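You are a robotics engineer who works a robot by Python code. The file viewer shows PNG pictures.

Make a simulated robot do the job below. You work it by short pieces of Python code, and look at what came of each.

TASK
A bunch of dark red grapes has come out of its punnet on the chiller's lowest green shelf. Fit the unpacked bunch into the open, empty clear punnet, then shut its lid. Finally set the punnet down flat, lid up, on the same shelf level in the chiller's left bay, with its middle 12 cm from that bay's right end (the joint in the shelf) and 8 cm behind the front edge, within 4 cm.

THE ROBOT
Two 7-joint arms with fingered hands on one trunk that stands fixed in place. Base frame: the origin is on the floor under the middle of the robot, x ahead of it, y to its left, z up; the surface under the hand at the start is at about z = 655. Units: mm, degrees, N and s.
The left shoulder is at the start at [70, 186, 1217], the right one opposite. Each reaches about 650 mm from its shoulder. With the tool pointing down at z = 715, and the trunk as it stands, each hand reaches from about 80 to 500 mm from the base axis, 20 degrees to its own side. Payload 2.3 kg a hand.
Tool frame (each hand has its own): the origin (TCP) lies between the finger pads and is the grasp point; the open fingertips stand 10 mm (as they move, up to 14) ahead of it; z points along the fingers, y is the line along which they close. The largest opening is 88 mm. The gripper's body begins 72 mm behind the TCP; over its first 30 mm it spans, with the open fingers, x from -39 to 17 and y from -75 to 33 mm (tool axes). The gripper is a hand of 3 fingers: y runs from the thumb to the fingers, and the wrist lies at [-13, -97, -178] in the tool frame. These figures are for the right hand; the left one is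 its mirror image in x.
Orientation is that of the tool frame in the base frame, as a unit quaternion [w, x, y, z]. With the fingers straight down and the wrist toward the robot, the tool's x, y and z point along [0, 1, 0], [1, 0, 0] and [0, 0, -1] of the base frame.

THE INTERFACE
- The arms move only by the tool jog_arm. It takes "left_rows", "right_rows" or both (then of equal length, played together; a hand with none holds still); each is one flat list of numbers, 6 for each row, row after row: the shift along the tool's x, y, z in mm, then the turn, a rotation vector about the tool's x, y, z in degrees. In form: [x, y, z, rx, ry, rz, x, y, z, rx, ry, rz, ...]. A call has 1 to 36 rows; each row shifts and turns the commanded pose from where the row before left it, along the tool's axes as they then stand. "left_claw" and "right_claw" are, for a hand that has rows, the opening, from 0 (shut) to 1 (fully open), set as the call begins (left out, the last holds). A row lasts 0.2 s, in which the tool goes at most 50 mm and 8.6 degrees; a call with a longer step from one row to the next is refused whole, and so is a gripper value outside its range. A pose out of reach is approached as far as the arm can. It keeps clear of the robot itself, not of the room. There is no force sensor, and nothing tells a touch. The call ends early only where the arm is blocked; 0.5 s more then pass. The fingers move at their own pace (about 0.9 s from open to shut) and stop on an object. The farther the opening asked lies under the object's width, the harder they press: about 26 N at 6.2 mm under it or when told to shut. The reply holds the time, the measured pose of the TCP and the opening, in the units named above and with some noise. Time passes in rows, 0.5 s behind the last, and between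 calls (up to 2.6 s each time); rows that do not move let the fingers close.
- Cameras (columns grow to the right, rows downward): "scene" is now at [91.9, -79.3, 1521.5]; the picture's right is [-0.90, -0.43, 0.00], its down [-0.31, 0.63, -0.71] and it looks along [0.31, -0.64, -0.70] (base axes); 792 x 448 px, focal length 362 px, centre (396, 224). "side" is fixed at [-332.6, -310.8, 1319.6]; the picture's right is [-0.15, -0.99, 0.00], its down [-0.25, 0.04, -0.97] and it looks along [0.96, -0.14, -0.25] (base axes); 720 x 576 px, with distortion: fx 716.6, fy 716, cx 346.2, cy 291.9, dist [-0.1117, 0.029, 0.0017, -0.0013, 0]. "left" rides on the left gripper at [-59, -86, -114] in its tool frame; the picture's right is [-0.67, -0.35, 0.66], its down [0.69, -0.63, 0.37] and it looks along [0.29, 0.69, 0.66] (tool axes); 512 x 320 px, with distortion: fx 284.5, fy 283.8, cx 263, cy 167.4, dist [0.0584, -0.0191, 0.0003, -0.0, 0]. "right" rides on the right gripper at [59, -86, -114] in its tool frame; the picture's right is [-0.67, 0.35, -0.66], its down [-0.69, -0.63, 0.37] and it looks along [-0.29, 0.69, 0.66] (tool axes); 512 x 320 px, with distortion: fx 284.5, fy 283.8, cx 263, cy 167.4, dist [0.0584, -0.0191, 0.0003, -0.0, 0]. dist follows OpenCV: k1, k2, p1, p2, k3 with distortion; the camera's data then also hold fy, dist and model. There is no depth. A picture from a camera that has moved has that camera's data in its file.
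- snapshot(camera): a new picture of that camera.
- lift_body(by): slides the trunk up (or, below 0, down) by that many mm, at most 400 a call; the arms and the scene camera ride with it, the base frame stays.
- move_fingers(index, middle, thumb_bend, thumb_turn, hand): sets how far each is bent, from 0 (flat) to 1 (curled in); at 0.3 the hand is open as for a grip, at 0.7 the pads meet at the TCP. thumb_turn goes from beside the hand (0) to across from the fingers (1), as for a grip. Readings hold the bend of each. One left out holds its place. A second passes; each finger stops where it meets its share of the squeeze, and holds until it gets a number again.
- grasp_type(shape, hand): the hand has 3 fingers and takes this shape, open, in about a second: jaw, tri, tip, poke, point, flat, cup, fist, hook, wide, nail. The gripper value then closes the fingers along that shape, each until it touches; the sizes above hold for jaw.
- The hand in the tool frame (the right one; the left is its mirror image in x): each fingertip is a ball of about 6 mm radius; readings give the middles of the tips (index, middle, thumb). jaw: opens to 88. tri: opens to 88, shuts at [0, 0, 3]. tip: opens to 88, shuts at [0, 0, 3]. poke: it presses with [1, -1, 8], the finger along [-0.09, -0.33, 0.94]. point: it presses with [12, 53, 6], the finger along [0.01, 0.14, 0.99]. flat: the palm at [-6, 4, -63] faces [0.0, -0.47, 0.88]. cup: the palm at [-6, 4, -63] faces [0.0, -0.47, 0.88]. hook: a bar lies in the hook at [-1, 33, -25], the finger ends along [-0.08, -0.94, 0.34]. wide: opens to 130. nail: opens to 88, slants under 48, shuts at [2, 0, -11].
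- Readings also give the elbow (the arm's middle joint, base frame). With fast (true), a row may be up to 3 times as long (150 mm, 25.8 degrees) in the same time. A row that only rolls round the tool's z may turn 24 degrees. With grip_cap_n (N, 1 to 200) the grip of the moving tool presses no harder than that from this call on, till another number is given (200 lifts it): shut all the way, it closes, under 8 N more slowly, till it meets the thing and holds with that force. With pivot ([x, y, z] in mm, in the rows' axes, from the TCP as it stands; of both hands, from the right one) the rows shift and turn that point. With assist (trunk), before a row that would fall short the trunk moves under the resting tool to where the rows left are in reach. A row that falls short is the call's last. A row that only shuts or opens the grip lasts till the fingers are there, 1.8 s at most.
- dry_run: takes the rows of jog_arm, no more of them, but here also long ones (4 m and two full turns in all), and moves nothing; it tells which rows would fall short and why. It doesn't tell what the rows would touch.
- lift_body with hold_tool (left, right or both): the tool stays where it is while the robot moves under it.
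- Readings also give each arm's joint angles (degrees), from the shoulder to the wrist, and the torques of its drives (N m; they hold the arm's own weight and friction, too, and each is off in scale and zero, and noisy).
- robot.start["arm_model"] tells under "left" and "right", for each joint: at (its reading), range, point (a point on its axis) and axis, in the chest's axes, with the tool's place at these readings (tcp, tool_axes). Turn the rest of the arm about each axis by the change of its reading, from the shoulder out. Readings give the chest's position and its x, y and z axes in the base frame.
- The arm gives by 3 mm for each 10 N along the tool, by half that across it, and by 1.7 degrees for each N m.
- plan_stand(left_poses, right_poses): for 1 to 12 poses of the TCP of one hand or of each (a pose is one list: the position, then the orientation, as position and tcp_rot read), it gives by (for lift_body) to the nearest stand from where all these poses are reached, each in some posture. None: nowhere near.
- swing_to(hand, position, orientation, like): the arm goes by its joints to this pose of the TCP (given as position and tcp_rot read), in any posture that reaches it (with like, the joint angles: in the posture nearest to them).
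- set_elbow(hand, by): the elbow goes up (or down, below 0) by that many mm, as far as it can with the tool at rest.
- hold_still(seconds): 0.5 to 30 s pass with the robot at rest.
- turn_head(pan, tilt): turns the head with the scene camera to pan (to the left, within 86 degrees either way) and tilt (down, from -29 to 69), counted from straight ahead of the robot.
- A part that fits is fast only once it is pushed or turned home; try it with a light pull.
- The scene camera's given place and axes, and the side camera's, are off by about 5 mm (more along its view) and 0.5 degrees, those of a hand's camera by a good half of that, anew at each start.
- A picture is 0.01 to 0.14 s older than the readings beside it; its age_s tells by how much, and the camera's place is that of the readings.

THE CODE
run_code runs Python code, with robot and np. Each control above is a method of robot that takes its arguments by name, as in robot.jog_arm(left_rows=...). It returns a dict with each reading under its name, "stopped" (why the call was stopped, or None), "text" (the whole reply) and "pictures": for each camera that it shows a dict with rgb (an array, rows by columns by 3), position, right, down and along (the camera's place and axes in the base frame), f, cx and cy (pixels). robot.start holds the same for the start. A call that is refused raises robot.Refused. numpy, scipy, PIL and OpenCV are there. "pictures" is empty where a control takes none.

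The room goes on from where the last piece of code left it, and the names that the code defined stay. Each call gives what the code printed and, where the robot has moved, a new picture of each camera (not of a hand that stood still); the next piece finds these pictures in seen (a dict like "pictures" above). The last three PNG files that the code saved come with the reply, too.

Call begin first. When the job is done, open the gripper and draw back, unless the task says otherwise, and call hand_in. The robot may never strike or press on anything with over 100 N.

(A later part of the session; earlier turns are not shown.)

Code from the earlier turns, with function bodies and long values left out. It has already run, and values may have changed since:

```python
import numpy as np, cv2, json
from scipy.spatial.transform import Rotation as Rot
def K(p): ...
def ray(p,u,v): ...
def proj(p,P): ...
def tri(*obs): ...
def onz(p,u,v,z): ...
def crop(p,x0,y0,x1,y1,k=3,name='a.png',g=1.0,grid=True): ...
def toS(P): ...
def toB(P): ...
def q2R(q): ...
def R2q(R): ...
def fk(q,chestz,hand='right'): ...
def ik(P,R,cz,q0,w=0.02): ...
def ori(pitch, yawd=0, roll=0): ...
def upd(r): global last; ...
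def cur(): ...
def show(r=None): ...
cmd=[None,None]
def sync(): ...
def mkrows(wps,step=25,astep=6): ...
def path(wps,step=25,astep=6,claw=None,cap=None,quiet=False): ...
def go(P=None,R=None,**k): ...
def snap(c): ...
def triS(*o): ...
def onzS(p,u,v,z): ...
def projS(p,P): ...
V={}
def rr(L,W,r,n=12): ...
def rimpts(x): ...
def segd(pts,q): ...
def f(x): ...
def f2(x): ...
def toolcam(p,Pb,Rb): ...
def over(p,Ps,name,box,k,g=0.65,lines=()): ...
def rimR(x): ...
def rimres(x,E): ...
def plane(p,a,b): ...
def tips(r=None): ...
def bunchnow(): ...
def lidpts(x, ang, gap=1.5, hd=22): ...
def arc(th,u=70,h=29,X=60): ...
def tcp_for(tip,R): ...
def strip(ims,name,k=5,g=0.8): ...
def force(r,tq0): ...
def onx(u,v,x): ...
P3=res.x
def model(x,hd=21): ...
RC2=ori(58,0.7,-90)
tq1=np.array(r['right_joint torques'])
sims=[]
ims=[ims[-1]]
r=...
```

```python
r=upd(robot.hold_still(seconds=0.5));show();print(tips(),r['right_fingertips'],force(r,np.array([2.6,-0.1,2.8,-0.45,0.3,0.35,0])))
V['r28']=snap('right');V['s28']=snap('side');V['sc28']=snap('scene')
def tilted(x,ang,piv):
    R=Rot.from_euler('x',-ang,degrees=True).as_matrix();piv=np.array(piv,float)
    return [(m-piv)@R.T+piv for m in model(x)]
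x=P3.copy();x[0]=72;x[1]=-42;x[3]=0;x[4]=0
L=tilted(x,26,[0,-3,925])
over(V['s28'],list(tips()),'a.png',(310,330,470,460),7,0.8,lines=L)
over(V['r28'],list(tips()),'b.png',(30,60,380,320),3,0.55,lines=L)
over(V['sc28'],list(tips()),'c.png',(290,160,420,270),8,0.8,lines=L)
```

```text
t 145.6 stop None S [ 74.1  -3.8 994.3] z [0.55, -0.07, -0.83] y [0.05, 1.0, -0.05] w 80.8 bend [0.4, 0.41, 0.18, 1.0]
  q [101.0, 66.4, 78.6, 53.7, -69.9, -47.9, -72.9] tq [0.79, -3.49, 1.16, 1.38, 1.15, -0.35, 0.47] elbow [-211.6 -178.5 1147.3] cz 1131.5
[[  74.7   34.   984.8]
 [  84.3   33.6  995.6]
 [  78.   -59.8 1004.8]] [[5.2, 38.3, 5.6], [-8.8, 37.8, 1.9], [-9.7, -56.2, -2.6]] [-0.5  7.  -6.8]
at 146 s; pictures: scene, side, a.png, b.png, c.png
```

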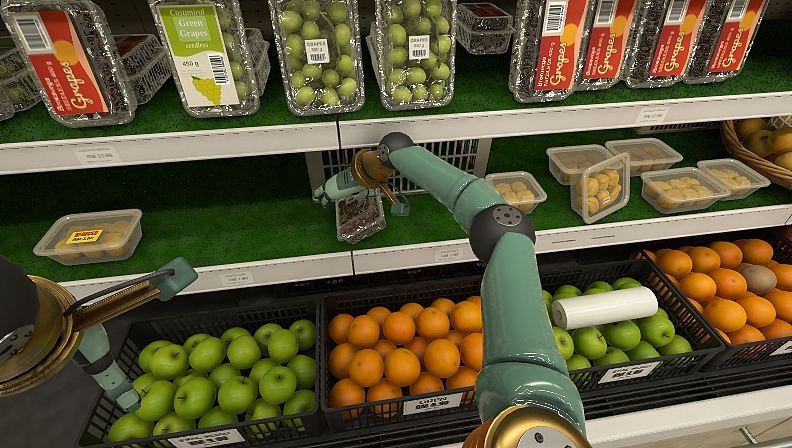

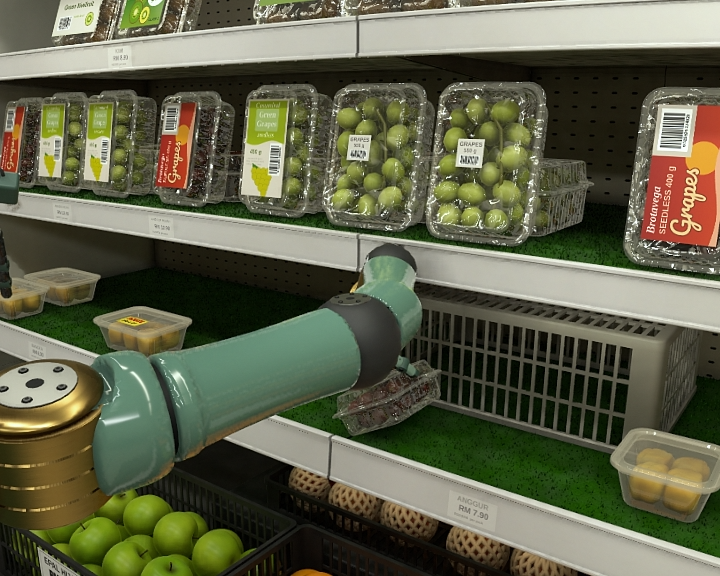

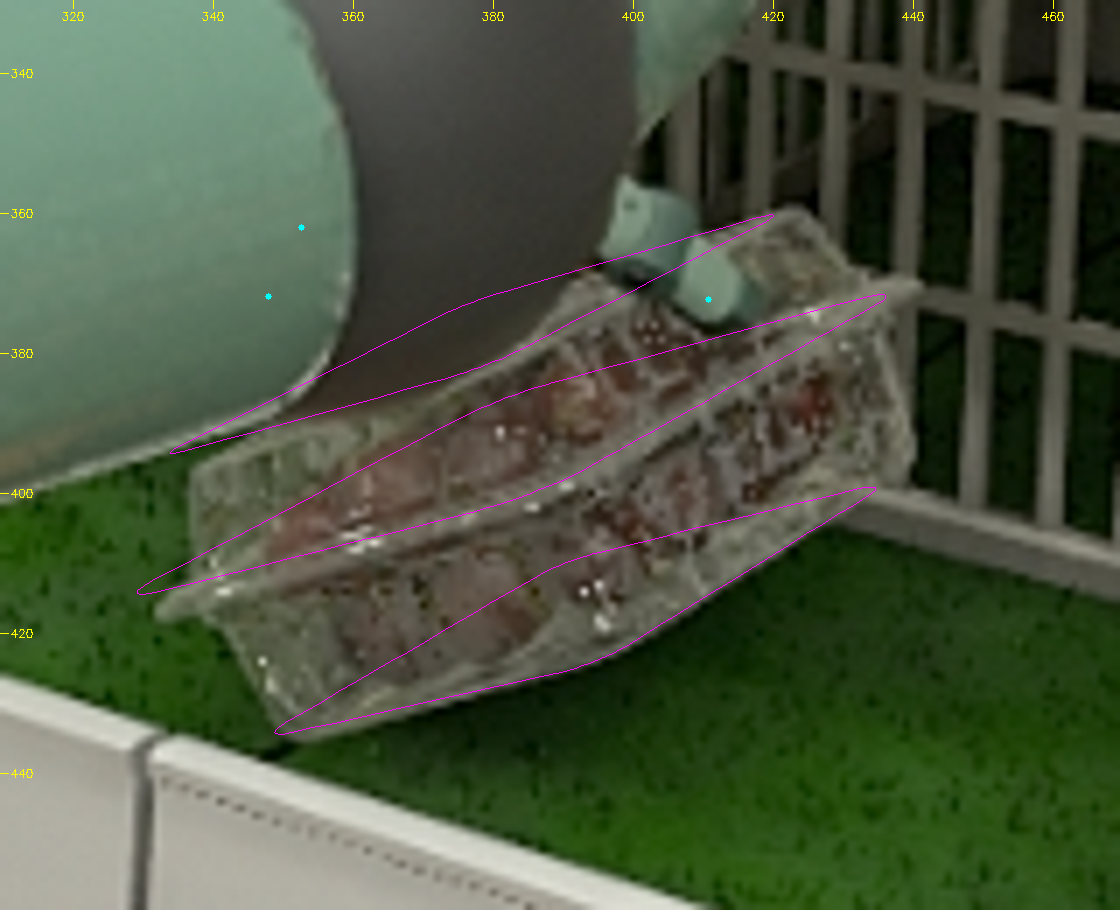

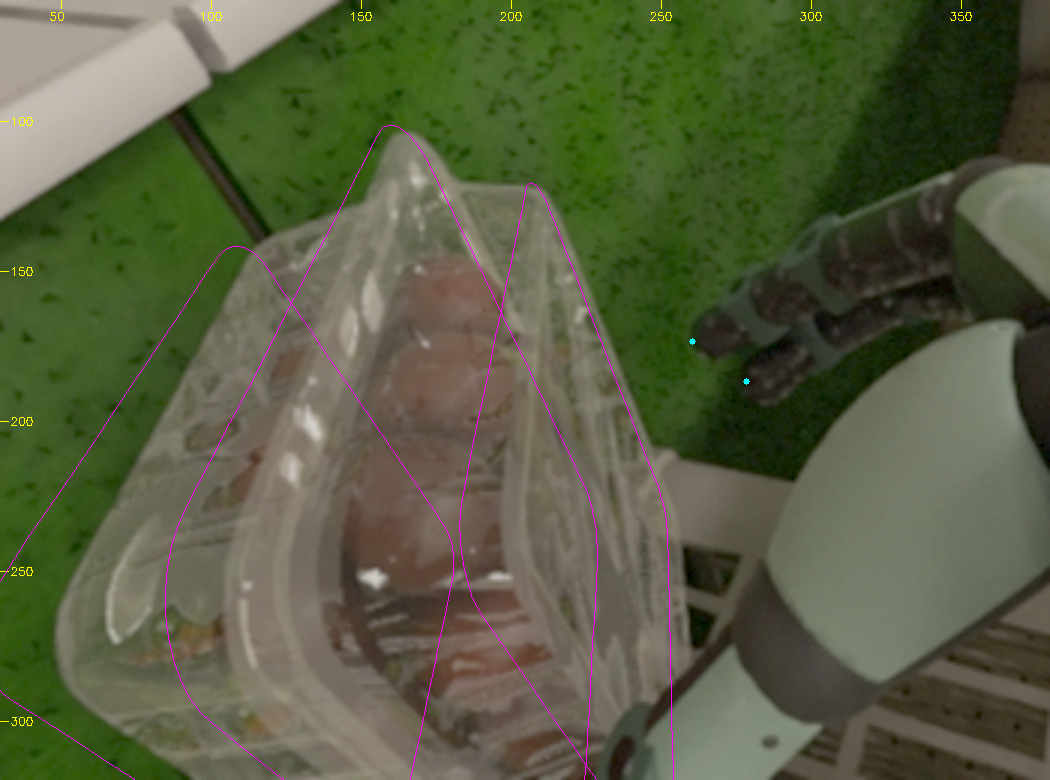

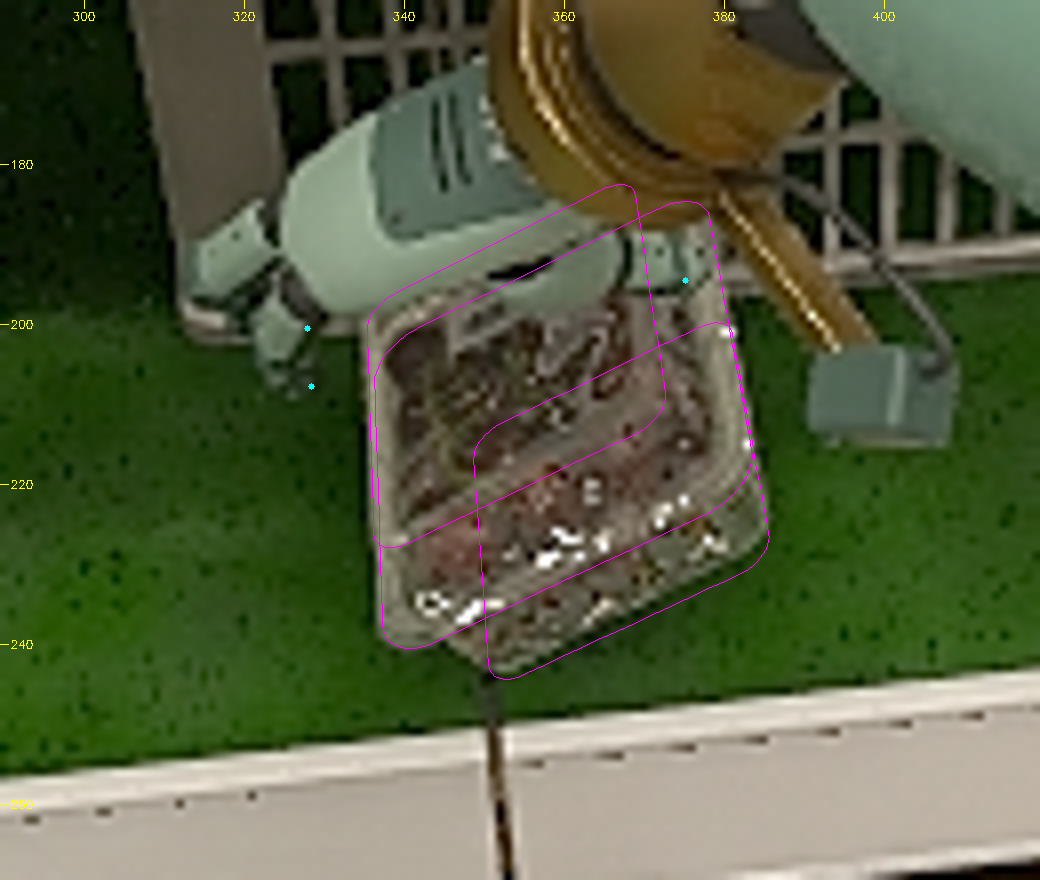

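```python
r=upd(robot.move_fingers(index=0.12,middle=0.12,hand='right'));show();print(tips())
sync();P0,R0=cur();T0=tips()[2];piv=np.array([T0[0],-5,925.])
def arcw(a,dr=0):
    v=Rot.from_euler('x',a,degrees=True).as_matrix()@(T0-piv);v=v*(1+dr/np.linalg.norm(v))
    return P0+(piv+v-T0)
print([arcw(a) for a in(0,9,18,27)])
r=path([(arcw(a,a/18),R0,3) for a in(3,6,9,12,15)]);print(tips(),force(r,np.array([2.6,-0.1,2.8,-0.45,0.3,0.35,0])))
crop(snap('side'),310,330,470,460,6,'a.png',0.8)
```

```text
t 148.9 stop None S [ 74.6  -1.2 991.5] z [0.55, -0.06, -0.83] y [0.04, 1.0, -0.05] w 112.5 bend [0.15, 0.16, 0.0, 1.0]
  q [100.8, 66.4, 78.7, 53.6, -69.5, -47.8, -73.2] tq [1.29, -2.82, 1.88, 0.81, 1.01, -0.18, 0.41] elbow [-211.9 -176.3 1148.7] cz 1131.0
[[  69.    66.2  988.7]
 [  84.3   68.   996. ]
 [  76.2  -61.7 1003.8]]
[array([ 74.6,  -1.2, 991.5]), array([ 74.6, -12.8, 981.7]), array([ 74.6, -22.7, 970.1]), array([ 74.6, -30.8, 957.2])]
t 151.4 stop None S [ 74.7 -22.7 974.2] z [0.55, -0.06, -0.83] y [0.04, 1.0, -0.04] w 116.7 bend [0.11, 0.12, 0.0, 1.0]
  q [98.1, 70.1, 78.8, 55.5, -66.7, -45.7, -76.9] tq [1.47, -4.13, 2.0, 1.52, 1.2, -0.28, 0.43] elbow [-212.9 -194.5 1140.2] cz 1131.6
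  err [ 0.1 -2.5 -0.5] [0.3 0.1 0.1]
[[ 66.4  47.6 973.8]
 [ 83.6  52.5 979.8]
 [ 75.9 -83.1 986.9]] [ 0.1  8.1 -5.7]
at 151 s; pictures: scene, right, side, a.png
```

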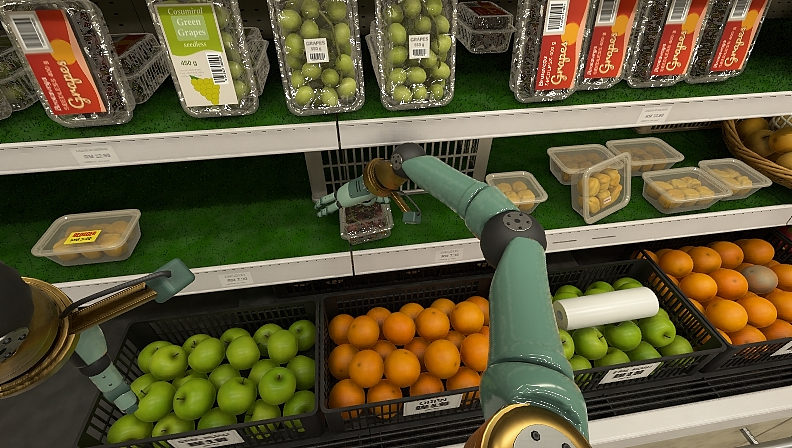

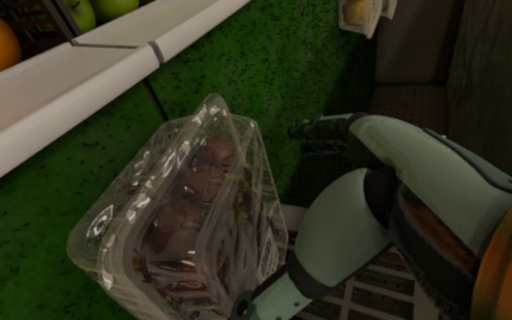

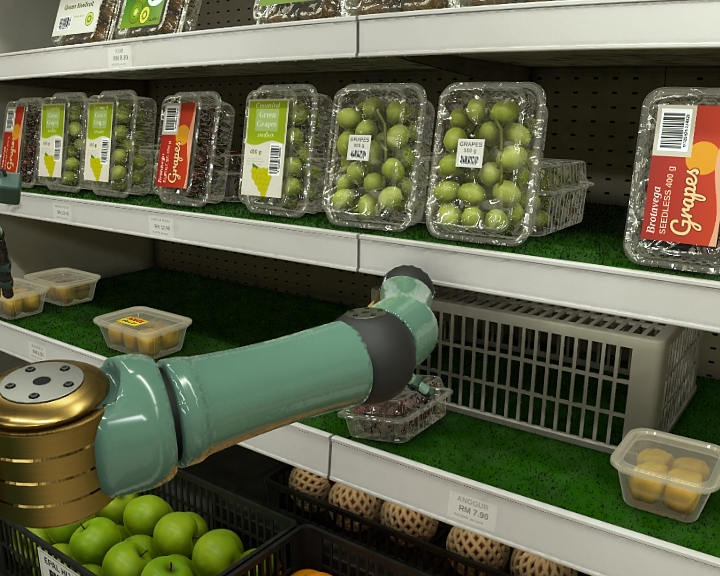

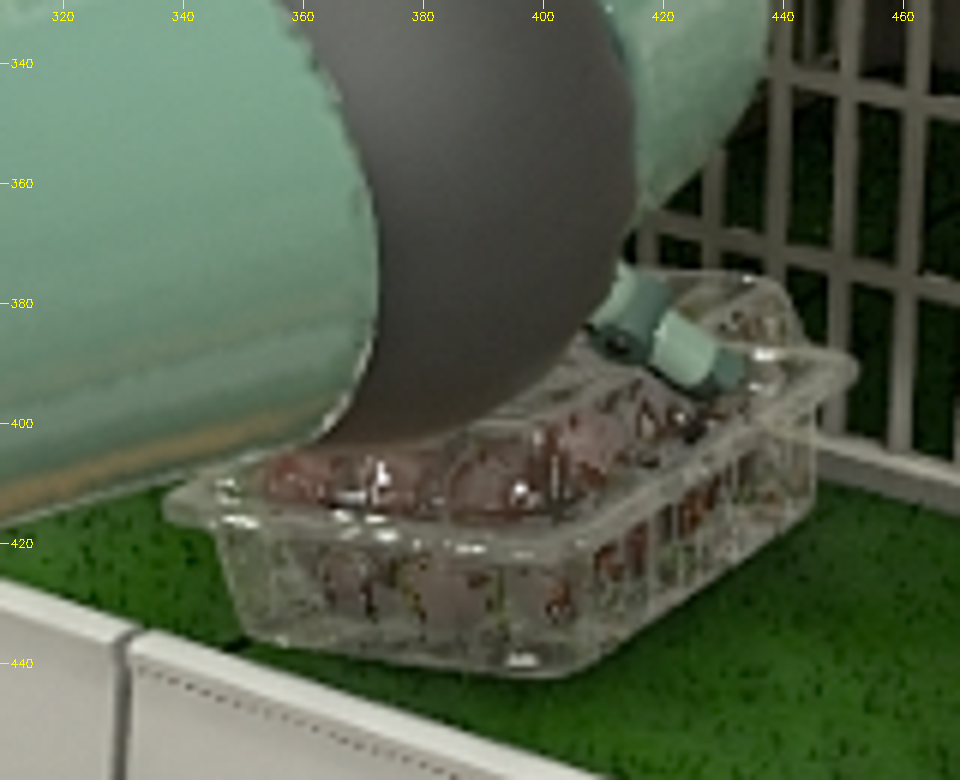

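```python
r=path([(arcw(a,d),R0,3) for a,d in((18,1.5),(21,2.5),(23.5,4),(25,7))]);print(tips(),force(r,np.array([2.6,-0.1,2.8,-0.45,0.3,0.35,0])))
i1=snap('side')['rgb'][350:470,320:480]
r=upd(robot.grasp_type(shape='wide',hand='right'));show()
r=path([([66,-44,985],ori(55,0,-90),6),([15,-44,1010],ori(52,0,-90),15)])
r=upd(robot.hold_still(seconds=0.5))
V['r29']=snap('right');V['s29']=snap('side');V['sc29']=snap('scene')
strip([i1,V['s29']['rgb'][350:470,320:480]],'a.png',5)
x=P3.copy();x[0]=75;x[1]=-44;x[3]=0;x[4]=0
over(V['r29'],list(tips()),'b.png',(30,60,380,320),3,0.55,lines=model(x))
over(V['sc29'],list(tips()),'c.png',(290,160,420,270),8,0.8,lines=model(x)[:1])
```

```text
t 153.4 stop None S [ 74.7 -34.6 963.2] z [0.55, -0.06, -0.83] y [0.04, 1.0, -0.04] w 114.7 bend [0.11, 0.12, 0.0, 1.0]
  q [96.0, 72.3, 78.9, 55.8, -64.0, -44.3, -80.4] tq [1.63, -2.39, 1.52, 0.82, 0.91, -0.73, 0.38] elbow [-216.9 -197.5 1134.2] cz 1131.0
  err [ 0.1  0.7 -0.4] [0.4 0.2 0.3]
[[ 66.2  35.7 962.9]
 [ 83.4  40.6 968.8]
 [ 76.3 -92.4 973.9]] [-2.6  3.8 -3.8]
t 154.3 stop None S [ 73.8 -30.4 961.6] z [0.55, -0.06, -0.84] y [0.04, 1.0, -0.04] w 129.7 bend [0.13, 0.15, 0.0, 1.0]
  q [95.8, 72.9, 79.0, 56.5, -63.6, -44.0, -80.5] tq [2.71, -0.06, 2.1, -0.38, 0.19, -0.14, 0.1] elbow [-219.7 -200.4 1135.3] cz 1130.5
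t 157.1 stop None S [  14.9  -42.5 1008.8] z [0.61, 0.01, -0.79] y [-0.0, 1.0, 0.02] w 129.8 bend [0.13, 0.15, 0.0, 1.0]
  q [105.4, 92.7, 81.7, 90.2, -82.1, -45.8, -62.9] tq [1.75, -1.47, 3.2, -0.48, 0.1, 0.64, -0.03] elbow [-260.2 -271.6 1128.8] cz 1130.8
  err [-0.1  1.5 -1.2] [0.9 0.1 0.2]
at 158 s; pictures: scene, right, side, a.png, b.png, c.png
```

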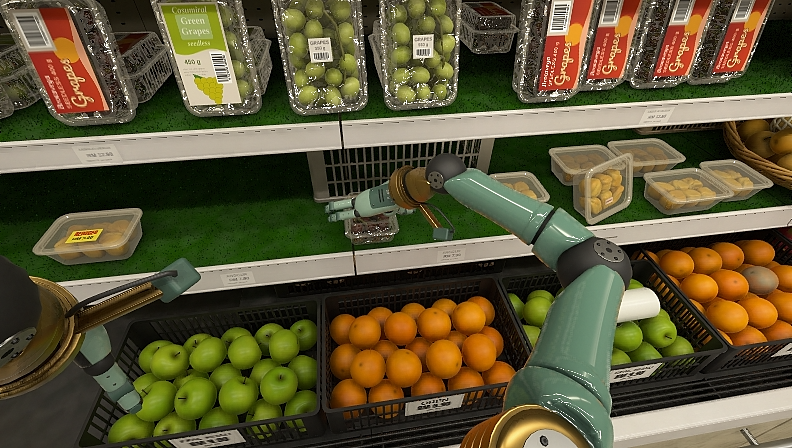

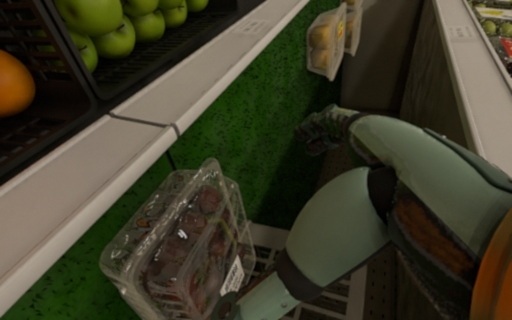

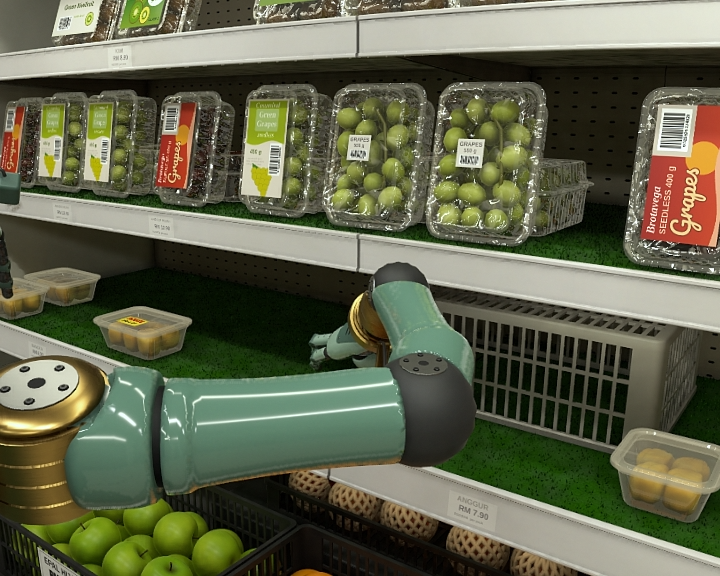

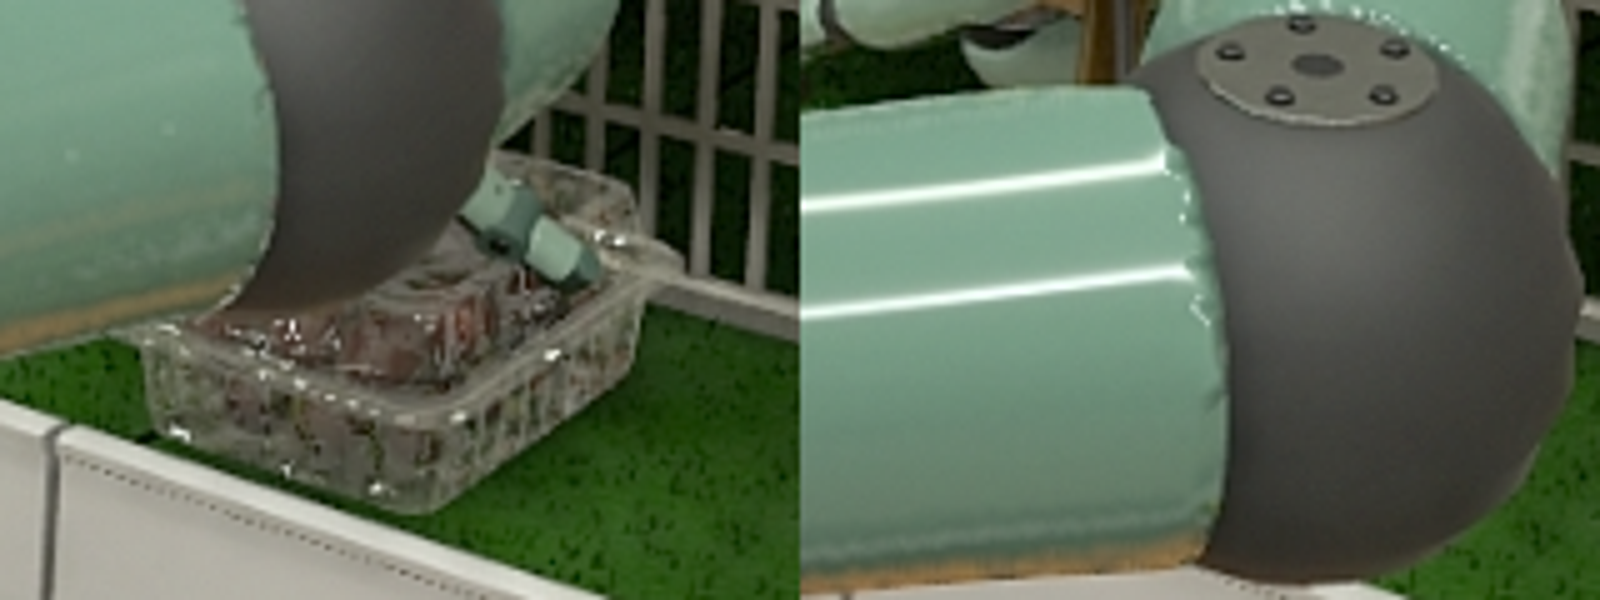

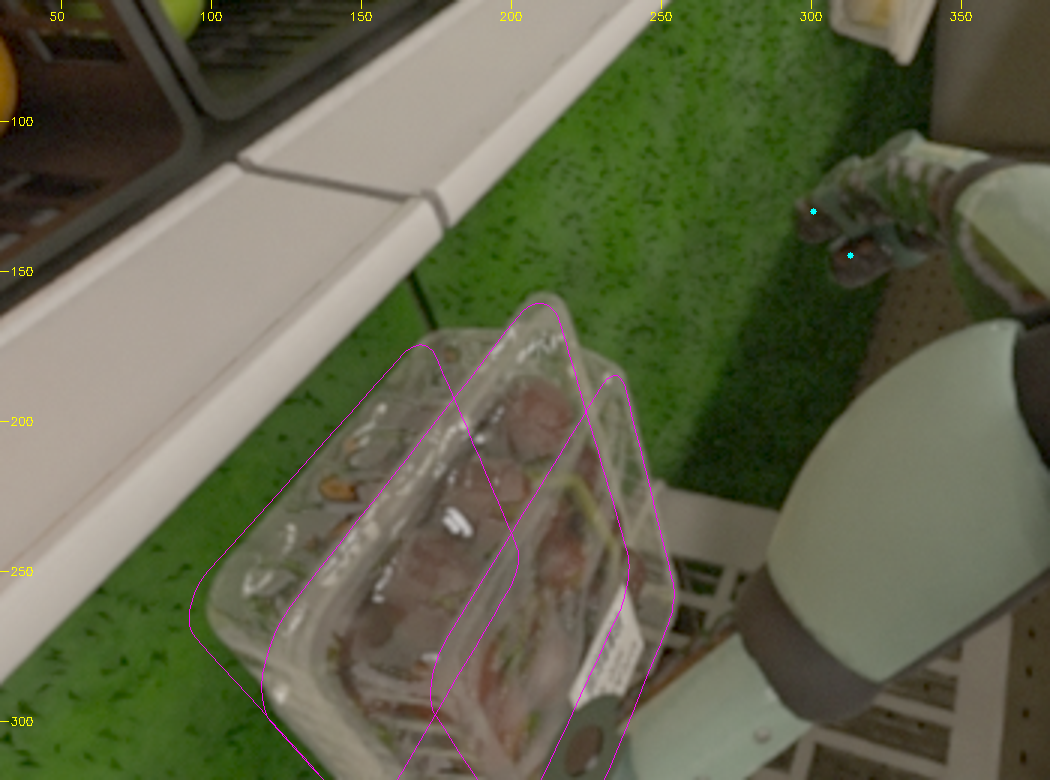

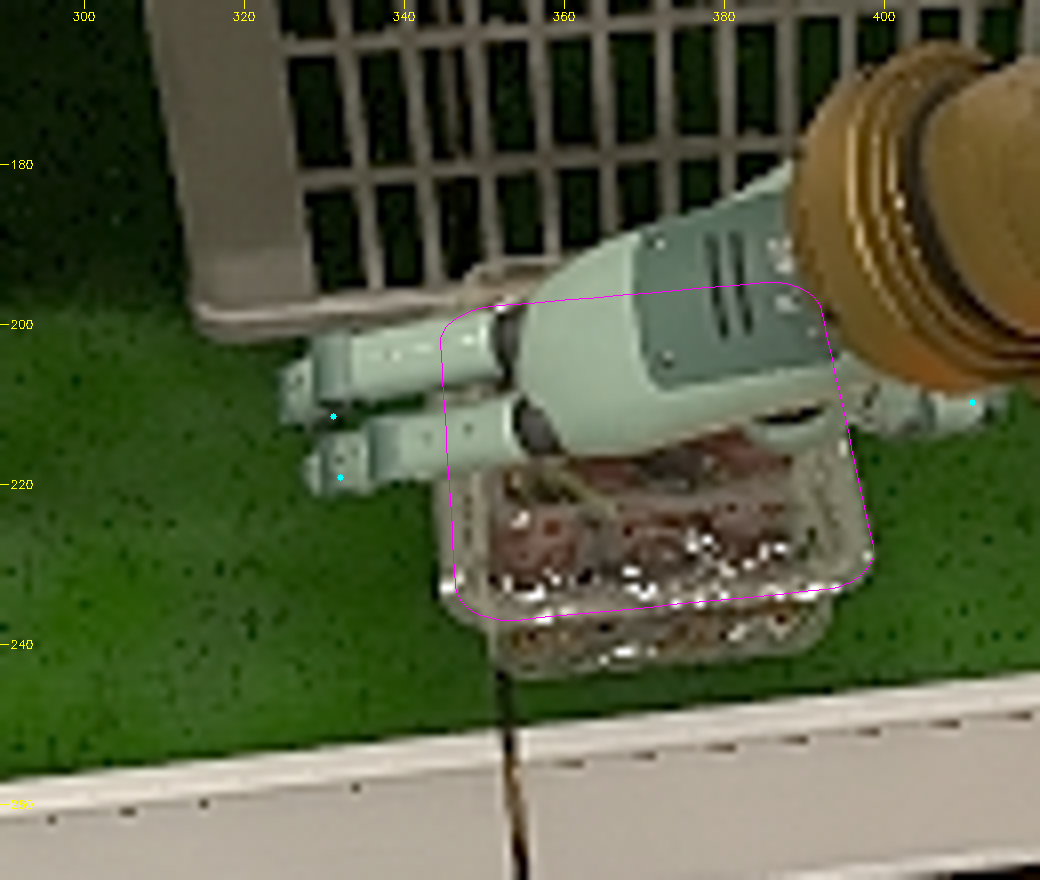

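```python
sync()
RC3=Rot.from_euler('x',-2,degrees=True).as_matrix()@ori(58,0,-90);print(RC3[:,1])
r=path([([64,-44,985],RC3,12),([76,-44,967],RC3,6)],astep=3)
r=upd(robot.hold_still(seconds=0.5));tq1=np.array(r['right_joint torques'])
r=path([([76.5,-43,953],RC3,3)]);print(force(r,tq1))
i0=snap('right')
r=upd(robot.jog_arm(right_rows=[0]*6,right_claw=0,grip_cap_n=15));show();print(tips(),force(r,tq1))
for i in range(2):
    r=upd(robot.hold_still(seconds=1));print(r['right_gripper_width'],r['right_bend'],force(r,tq1),cur()[0])
r=path([([76.5,-43,957.5],RC3,2.5)]);print(tips(),force(r,tq1))
V['r30']=snap('right');V['sc30']=snap('scene');V['s30']=snap('side')
over(V['r30'],list(tips()),'a.png',(80,40,380,320),3,0.55,lines=model(x))
crop(V['s30'],310,350,470,470,6,'b.png',0.8)
over(V['sc30'],list(tips()),'c.png',(300,160,430,270),8,0.8)
```

```text
[ 0.  1. -0.]
t 160.5 stop None S [ 76.6 -44.8 964.5] z [0.53, -0.03, -0.85] y [0.01, 1.0, -0.04] w 129.8 bend [0.13, 0.15, 0.0, 1.0]
  q [95.9, 71.8, 79.4, 49.5, -57.2, -49.3, -89.1] tq [3.32, -0.43, 2.19, -0.48, 0.12, 0.47, 0.04] elbow [-220.  -198.8 1134.7] cz 1130.2
  err [ 0.6 -0.8 -2.5] [-0.1  0.1 -0.5]
t 162.5 stop None S [ 76.  -45.  950.1] z [0.53, -0.03, -0.85] y [0.01, 1.0, -0.04] w 129.8 bend [0.13, 0.15, 0.0, 1.0]
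  q [92.9, 71.2, 79.3, 48.7, -54.5, -47.1, -91.2] tq [2.91, -0.97, 2.13, -0.68, 0.18, 0.24, 0.06] elbow [-217.3 -196.  1132.5] cz 1131.1
  err [-0.5 -2.  -2.9] [-0.1  0.1 -0.5]
[ 0.3  0.3 -0.8]
t 163.8 stop None S [ 76.2 -44.5 950. ] z [0.53, -0.03, -0.85] y [0.01, 1.0, -0.04] w 118.0 bend [0.21, 0.25, 0.0, 1.0]
  q [92.8, 71.3, 79.4, 48.7, -54.4, -47.1, -91.3] tq [2.62, -0.47, 2.33, -0.51, 0.26, 0.29, -0.02] elbow [-217.3 -196.  1132.5] cz 1131.0
[[  68.9   18.8  950.3]
 [  83.7   13.5  954.1]
 [  68.7 -114.8  963. ]] [-0.8 -0.5 -0.3]
103.2 [0.29, 0.28, 0.0, 1.0] [-2.9 -2.8 -3.1] [ 77.1 -41.8 952.1]
98.1 [0.3, 0.29, 0.04, 0.98] [-2.8 -3.  -5.6] [ 75.1 -44.4 952.6]
t 166.7 stop None S [ 76.6 -44.5 954.2] z [0.52, -0.04, -0.85] y [0.0, 1.0, -0.04] w 97.0 bend [0.31, 0.3, 0.03, 0.96]
  q [94.2, 71.2, 79.1, 48.6, -55.3, -48.3, -90.5] tq [2.82, 0.21, 1.65, -0.56, 0.06, 0.15, 0.07] elbow [-214.2 -196.5 1133.2] cz 1131.3
  err [ 0.1 -1.5 -3.3] [-0.3  0.5 -0.2]
[[  73.2    5.9  949.2]
 [  85.9    6.2  952.8]
 [  73.6 -102.6  959.7]] [-2.5 -2.1  0.3]
at 167 s; pictures: scene, right, side, a.png, b.png, c.png
```

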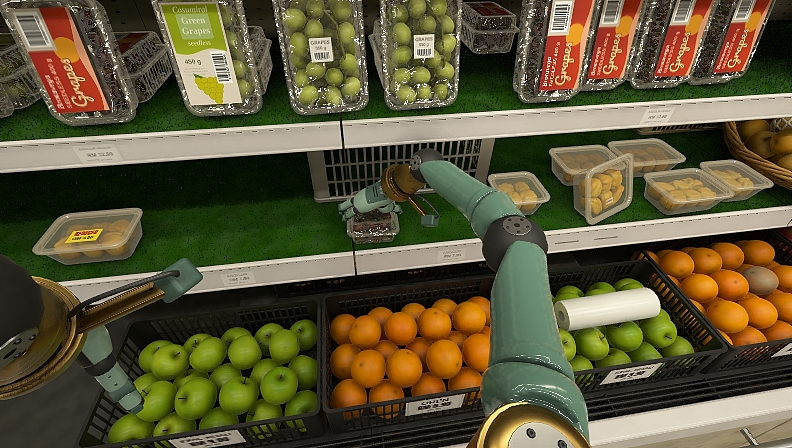

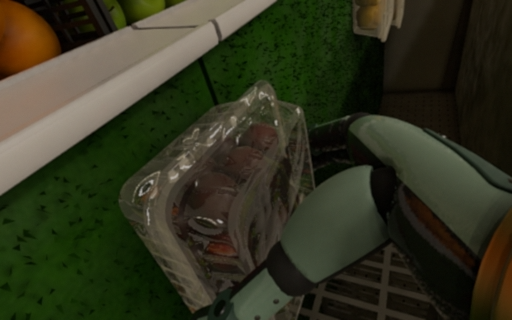

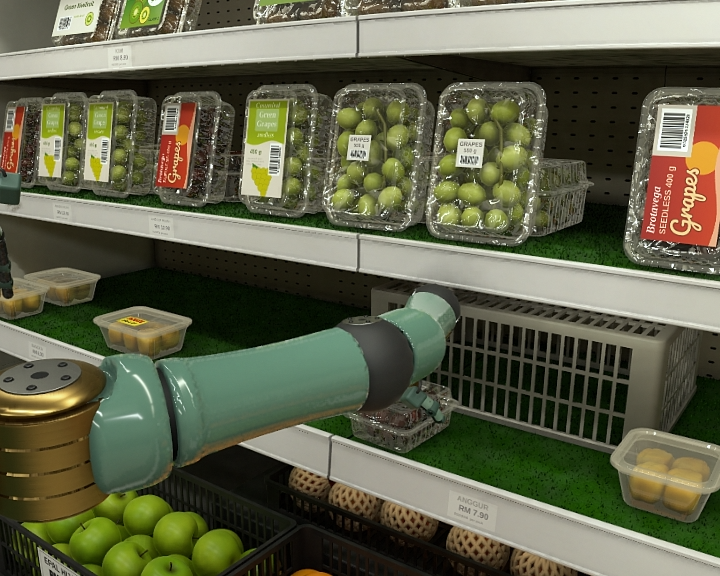

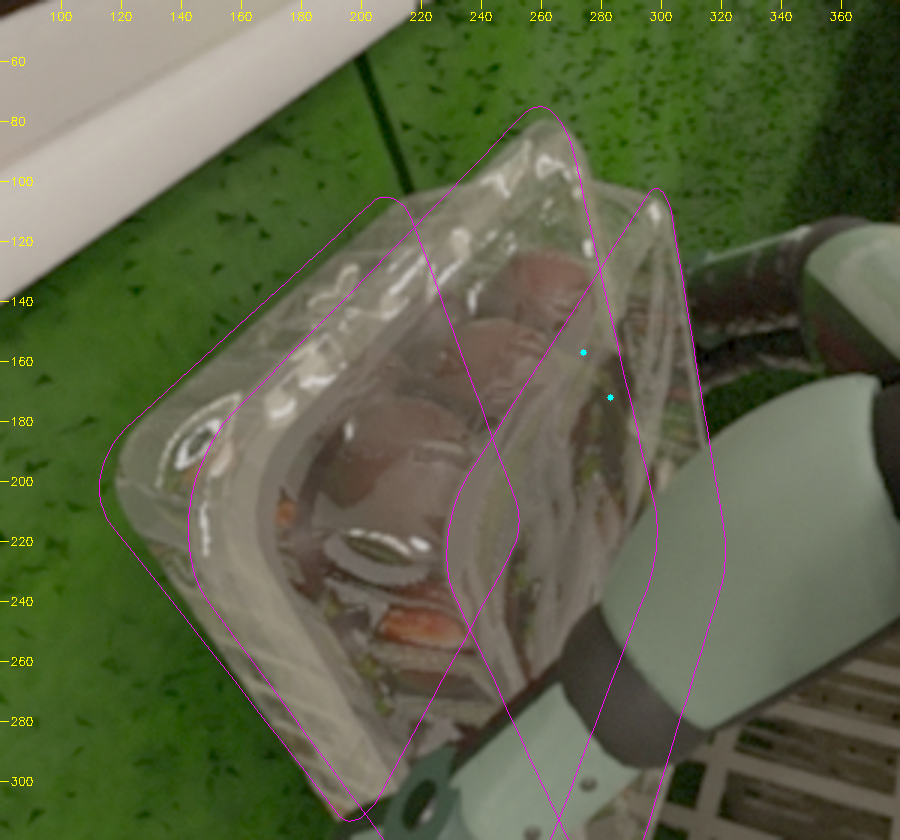

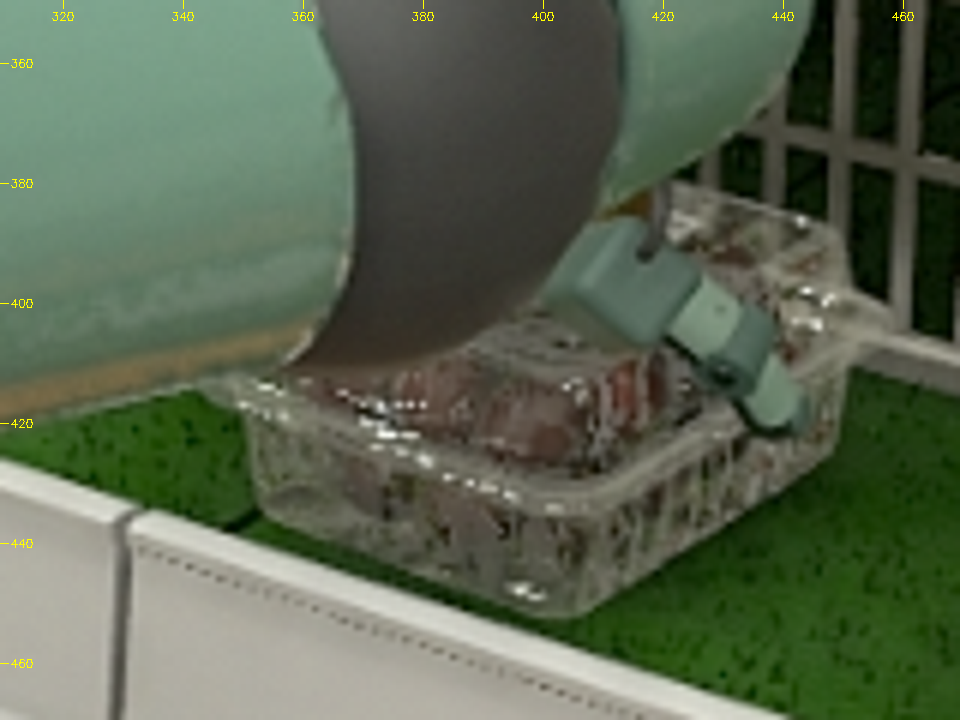

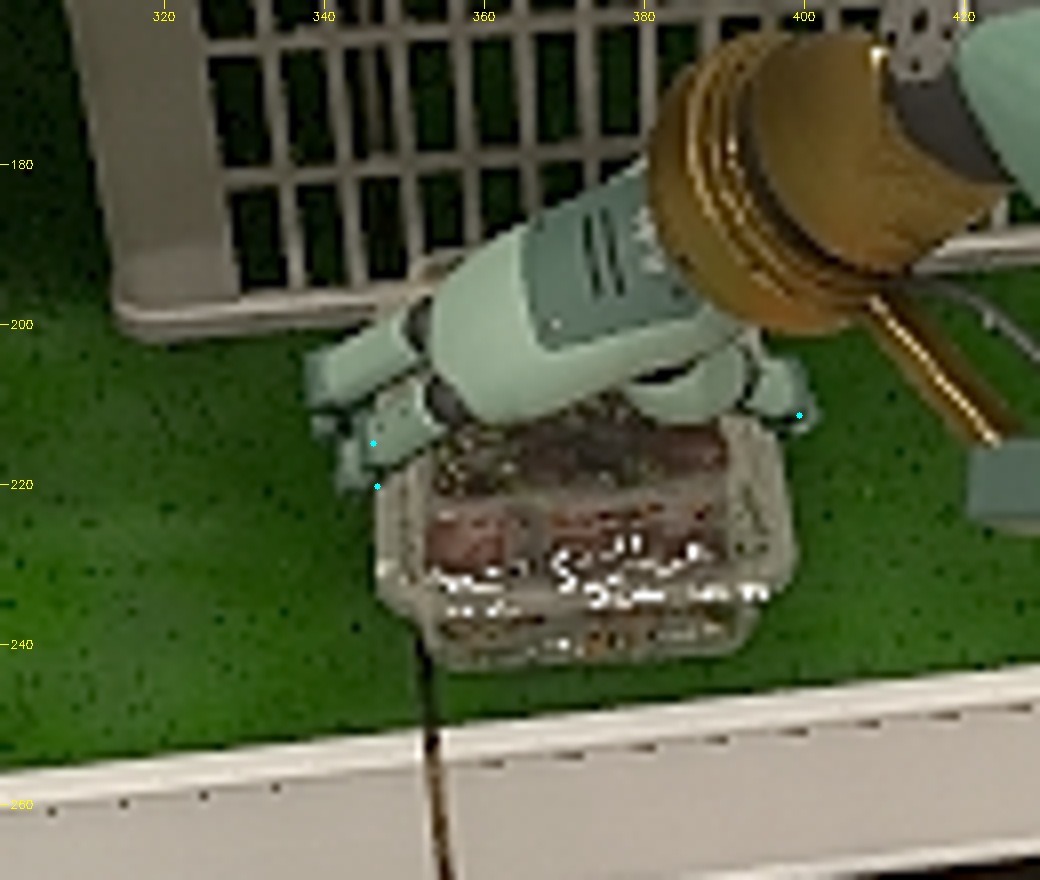

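```python
r=path([([76.5,-43,961.5],RC3,2)],quiet=True);print(tips(),force(r,tq1))
ims=[snap('right')['rgb'][40:320,80:380]];sims=[snap('side')['rgb'][360:460,300:460]]
for Y in (-35,-25,-10):
    r=path([([76.5,Y,961.5],RC3,4)],quiet=True);F=force(r,tq1);e=cur()[0]-cmd[0];print(Y,r['right_gripper_width'],F,tips()[:,2])
    ims.append(snap('right')['rgb'][40:320,80:380]);sims.append(snap('side')['rgb'][360:460,300:460])
    if r['stopped'] or F[1]>6 or e[1]<-6 or e[2]>2: break
strip(ims,'a.png',2,0.55);strip(sims,'b.png',4)
crop(snap('scene'),290,160,420,270,8,'c.png',0.8)
```

```text
err [ 0.6 -1.7 -3.3] [-0.2  0.3 -0.3]
[[  74.5    2.3  951.9]
 [  86.9    1.7  957.4]
 [  75.7 -102.6  962.6]] [ 1.   0.4 -0.1]
  err [ 0.3 -1.1 -1.8] [-0.2  0.3 -0.3]
-35 89.5 [-1.5 -0.2  1.9] [953.4 958.9 964.1]
  err [ 0.7 -1.2 -1.3] [-0.2  0.3 -0.3]
-25 89.4 [ 1.5  1.2 -0.3] [953.9 959.4 964.6]
  err [ 0.6 -1.4 -1.5] [-0.3  0.3 -0.4]
-10 89.0 [-0.6  0.3  1.1] [953.6 959.1 963.7]
at 170 s; pictures: scene, right, side, a.png, b.png, c.png
```

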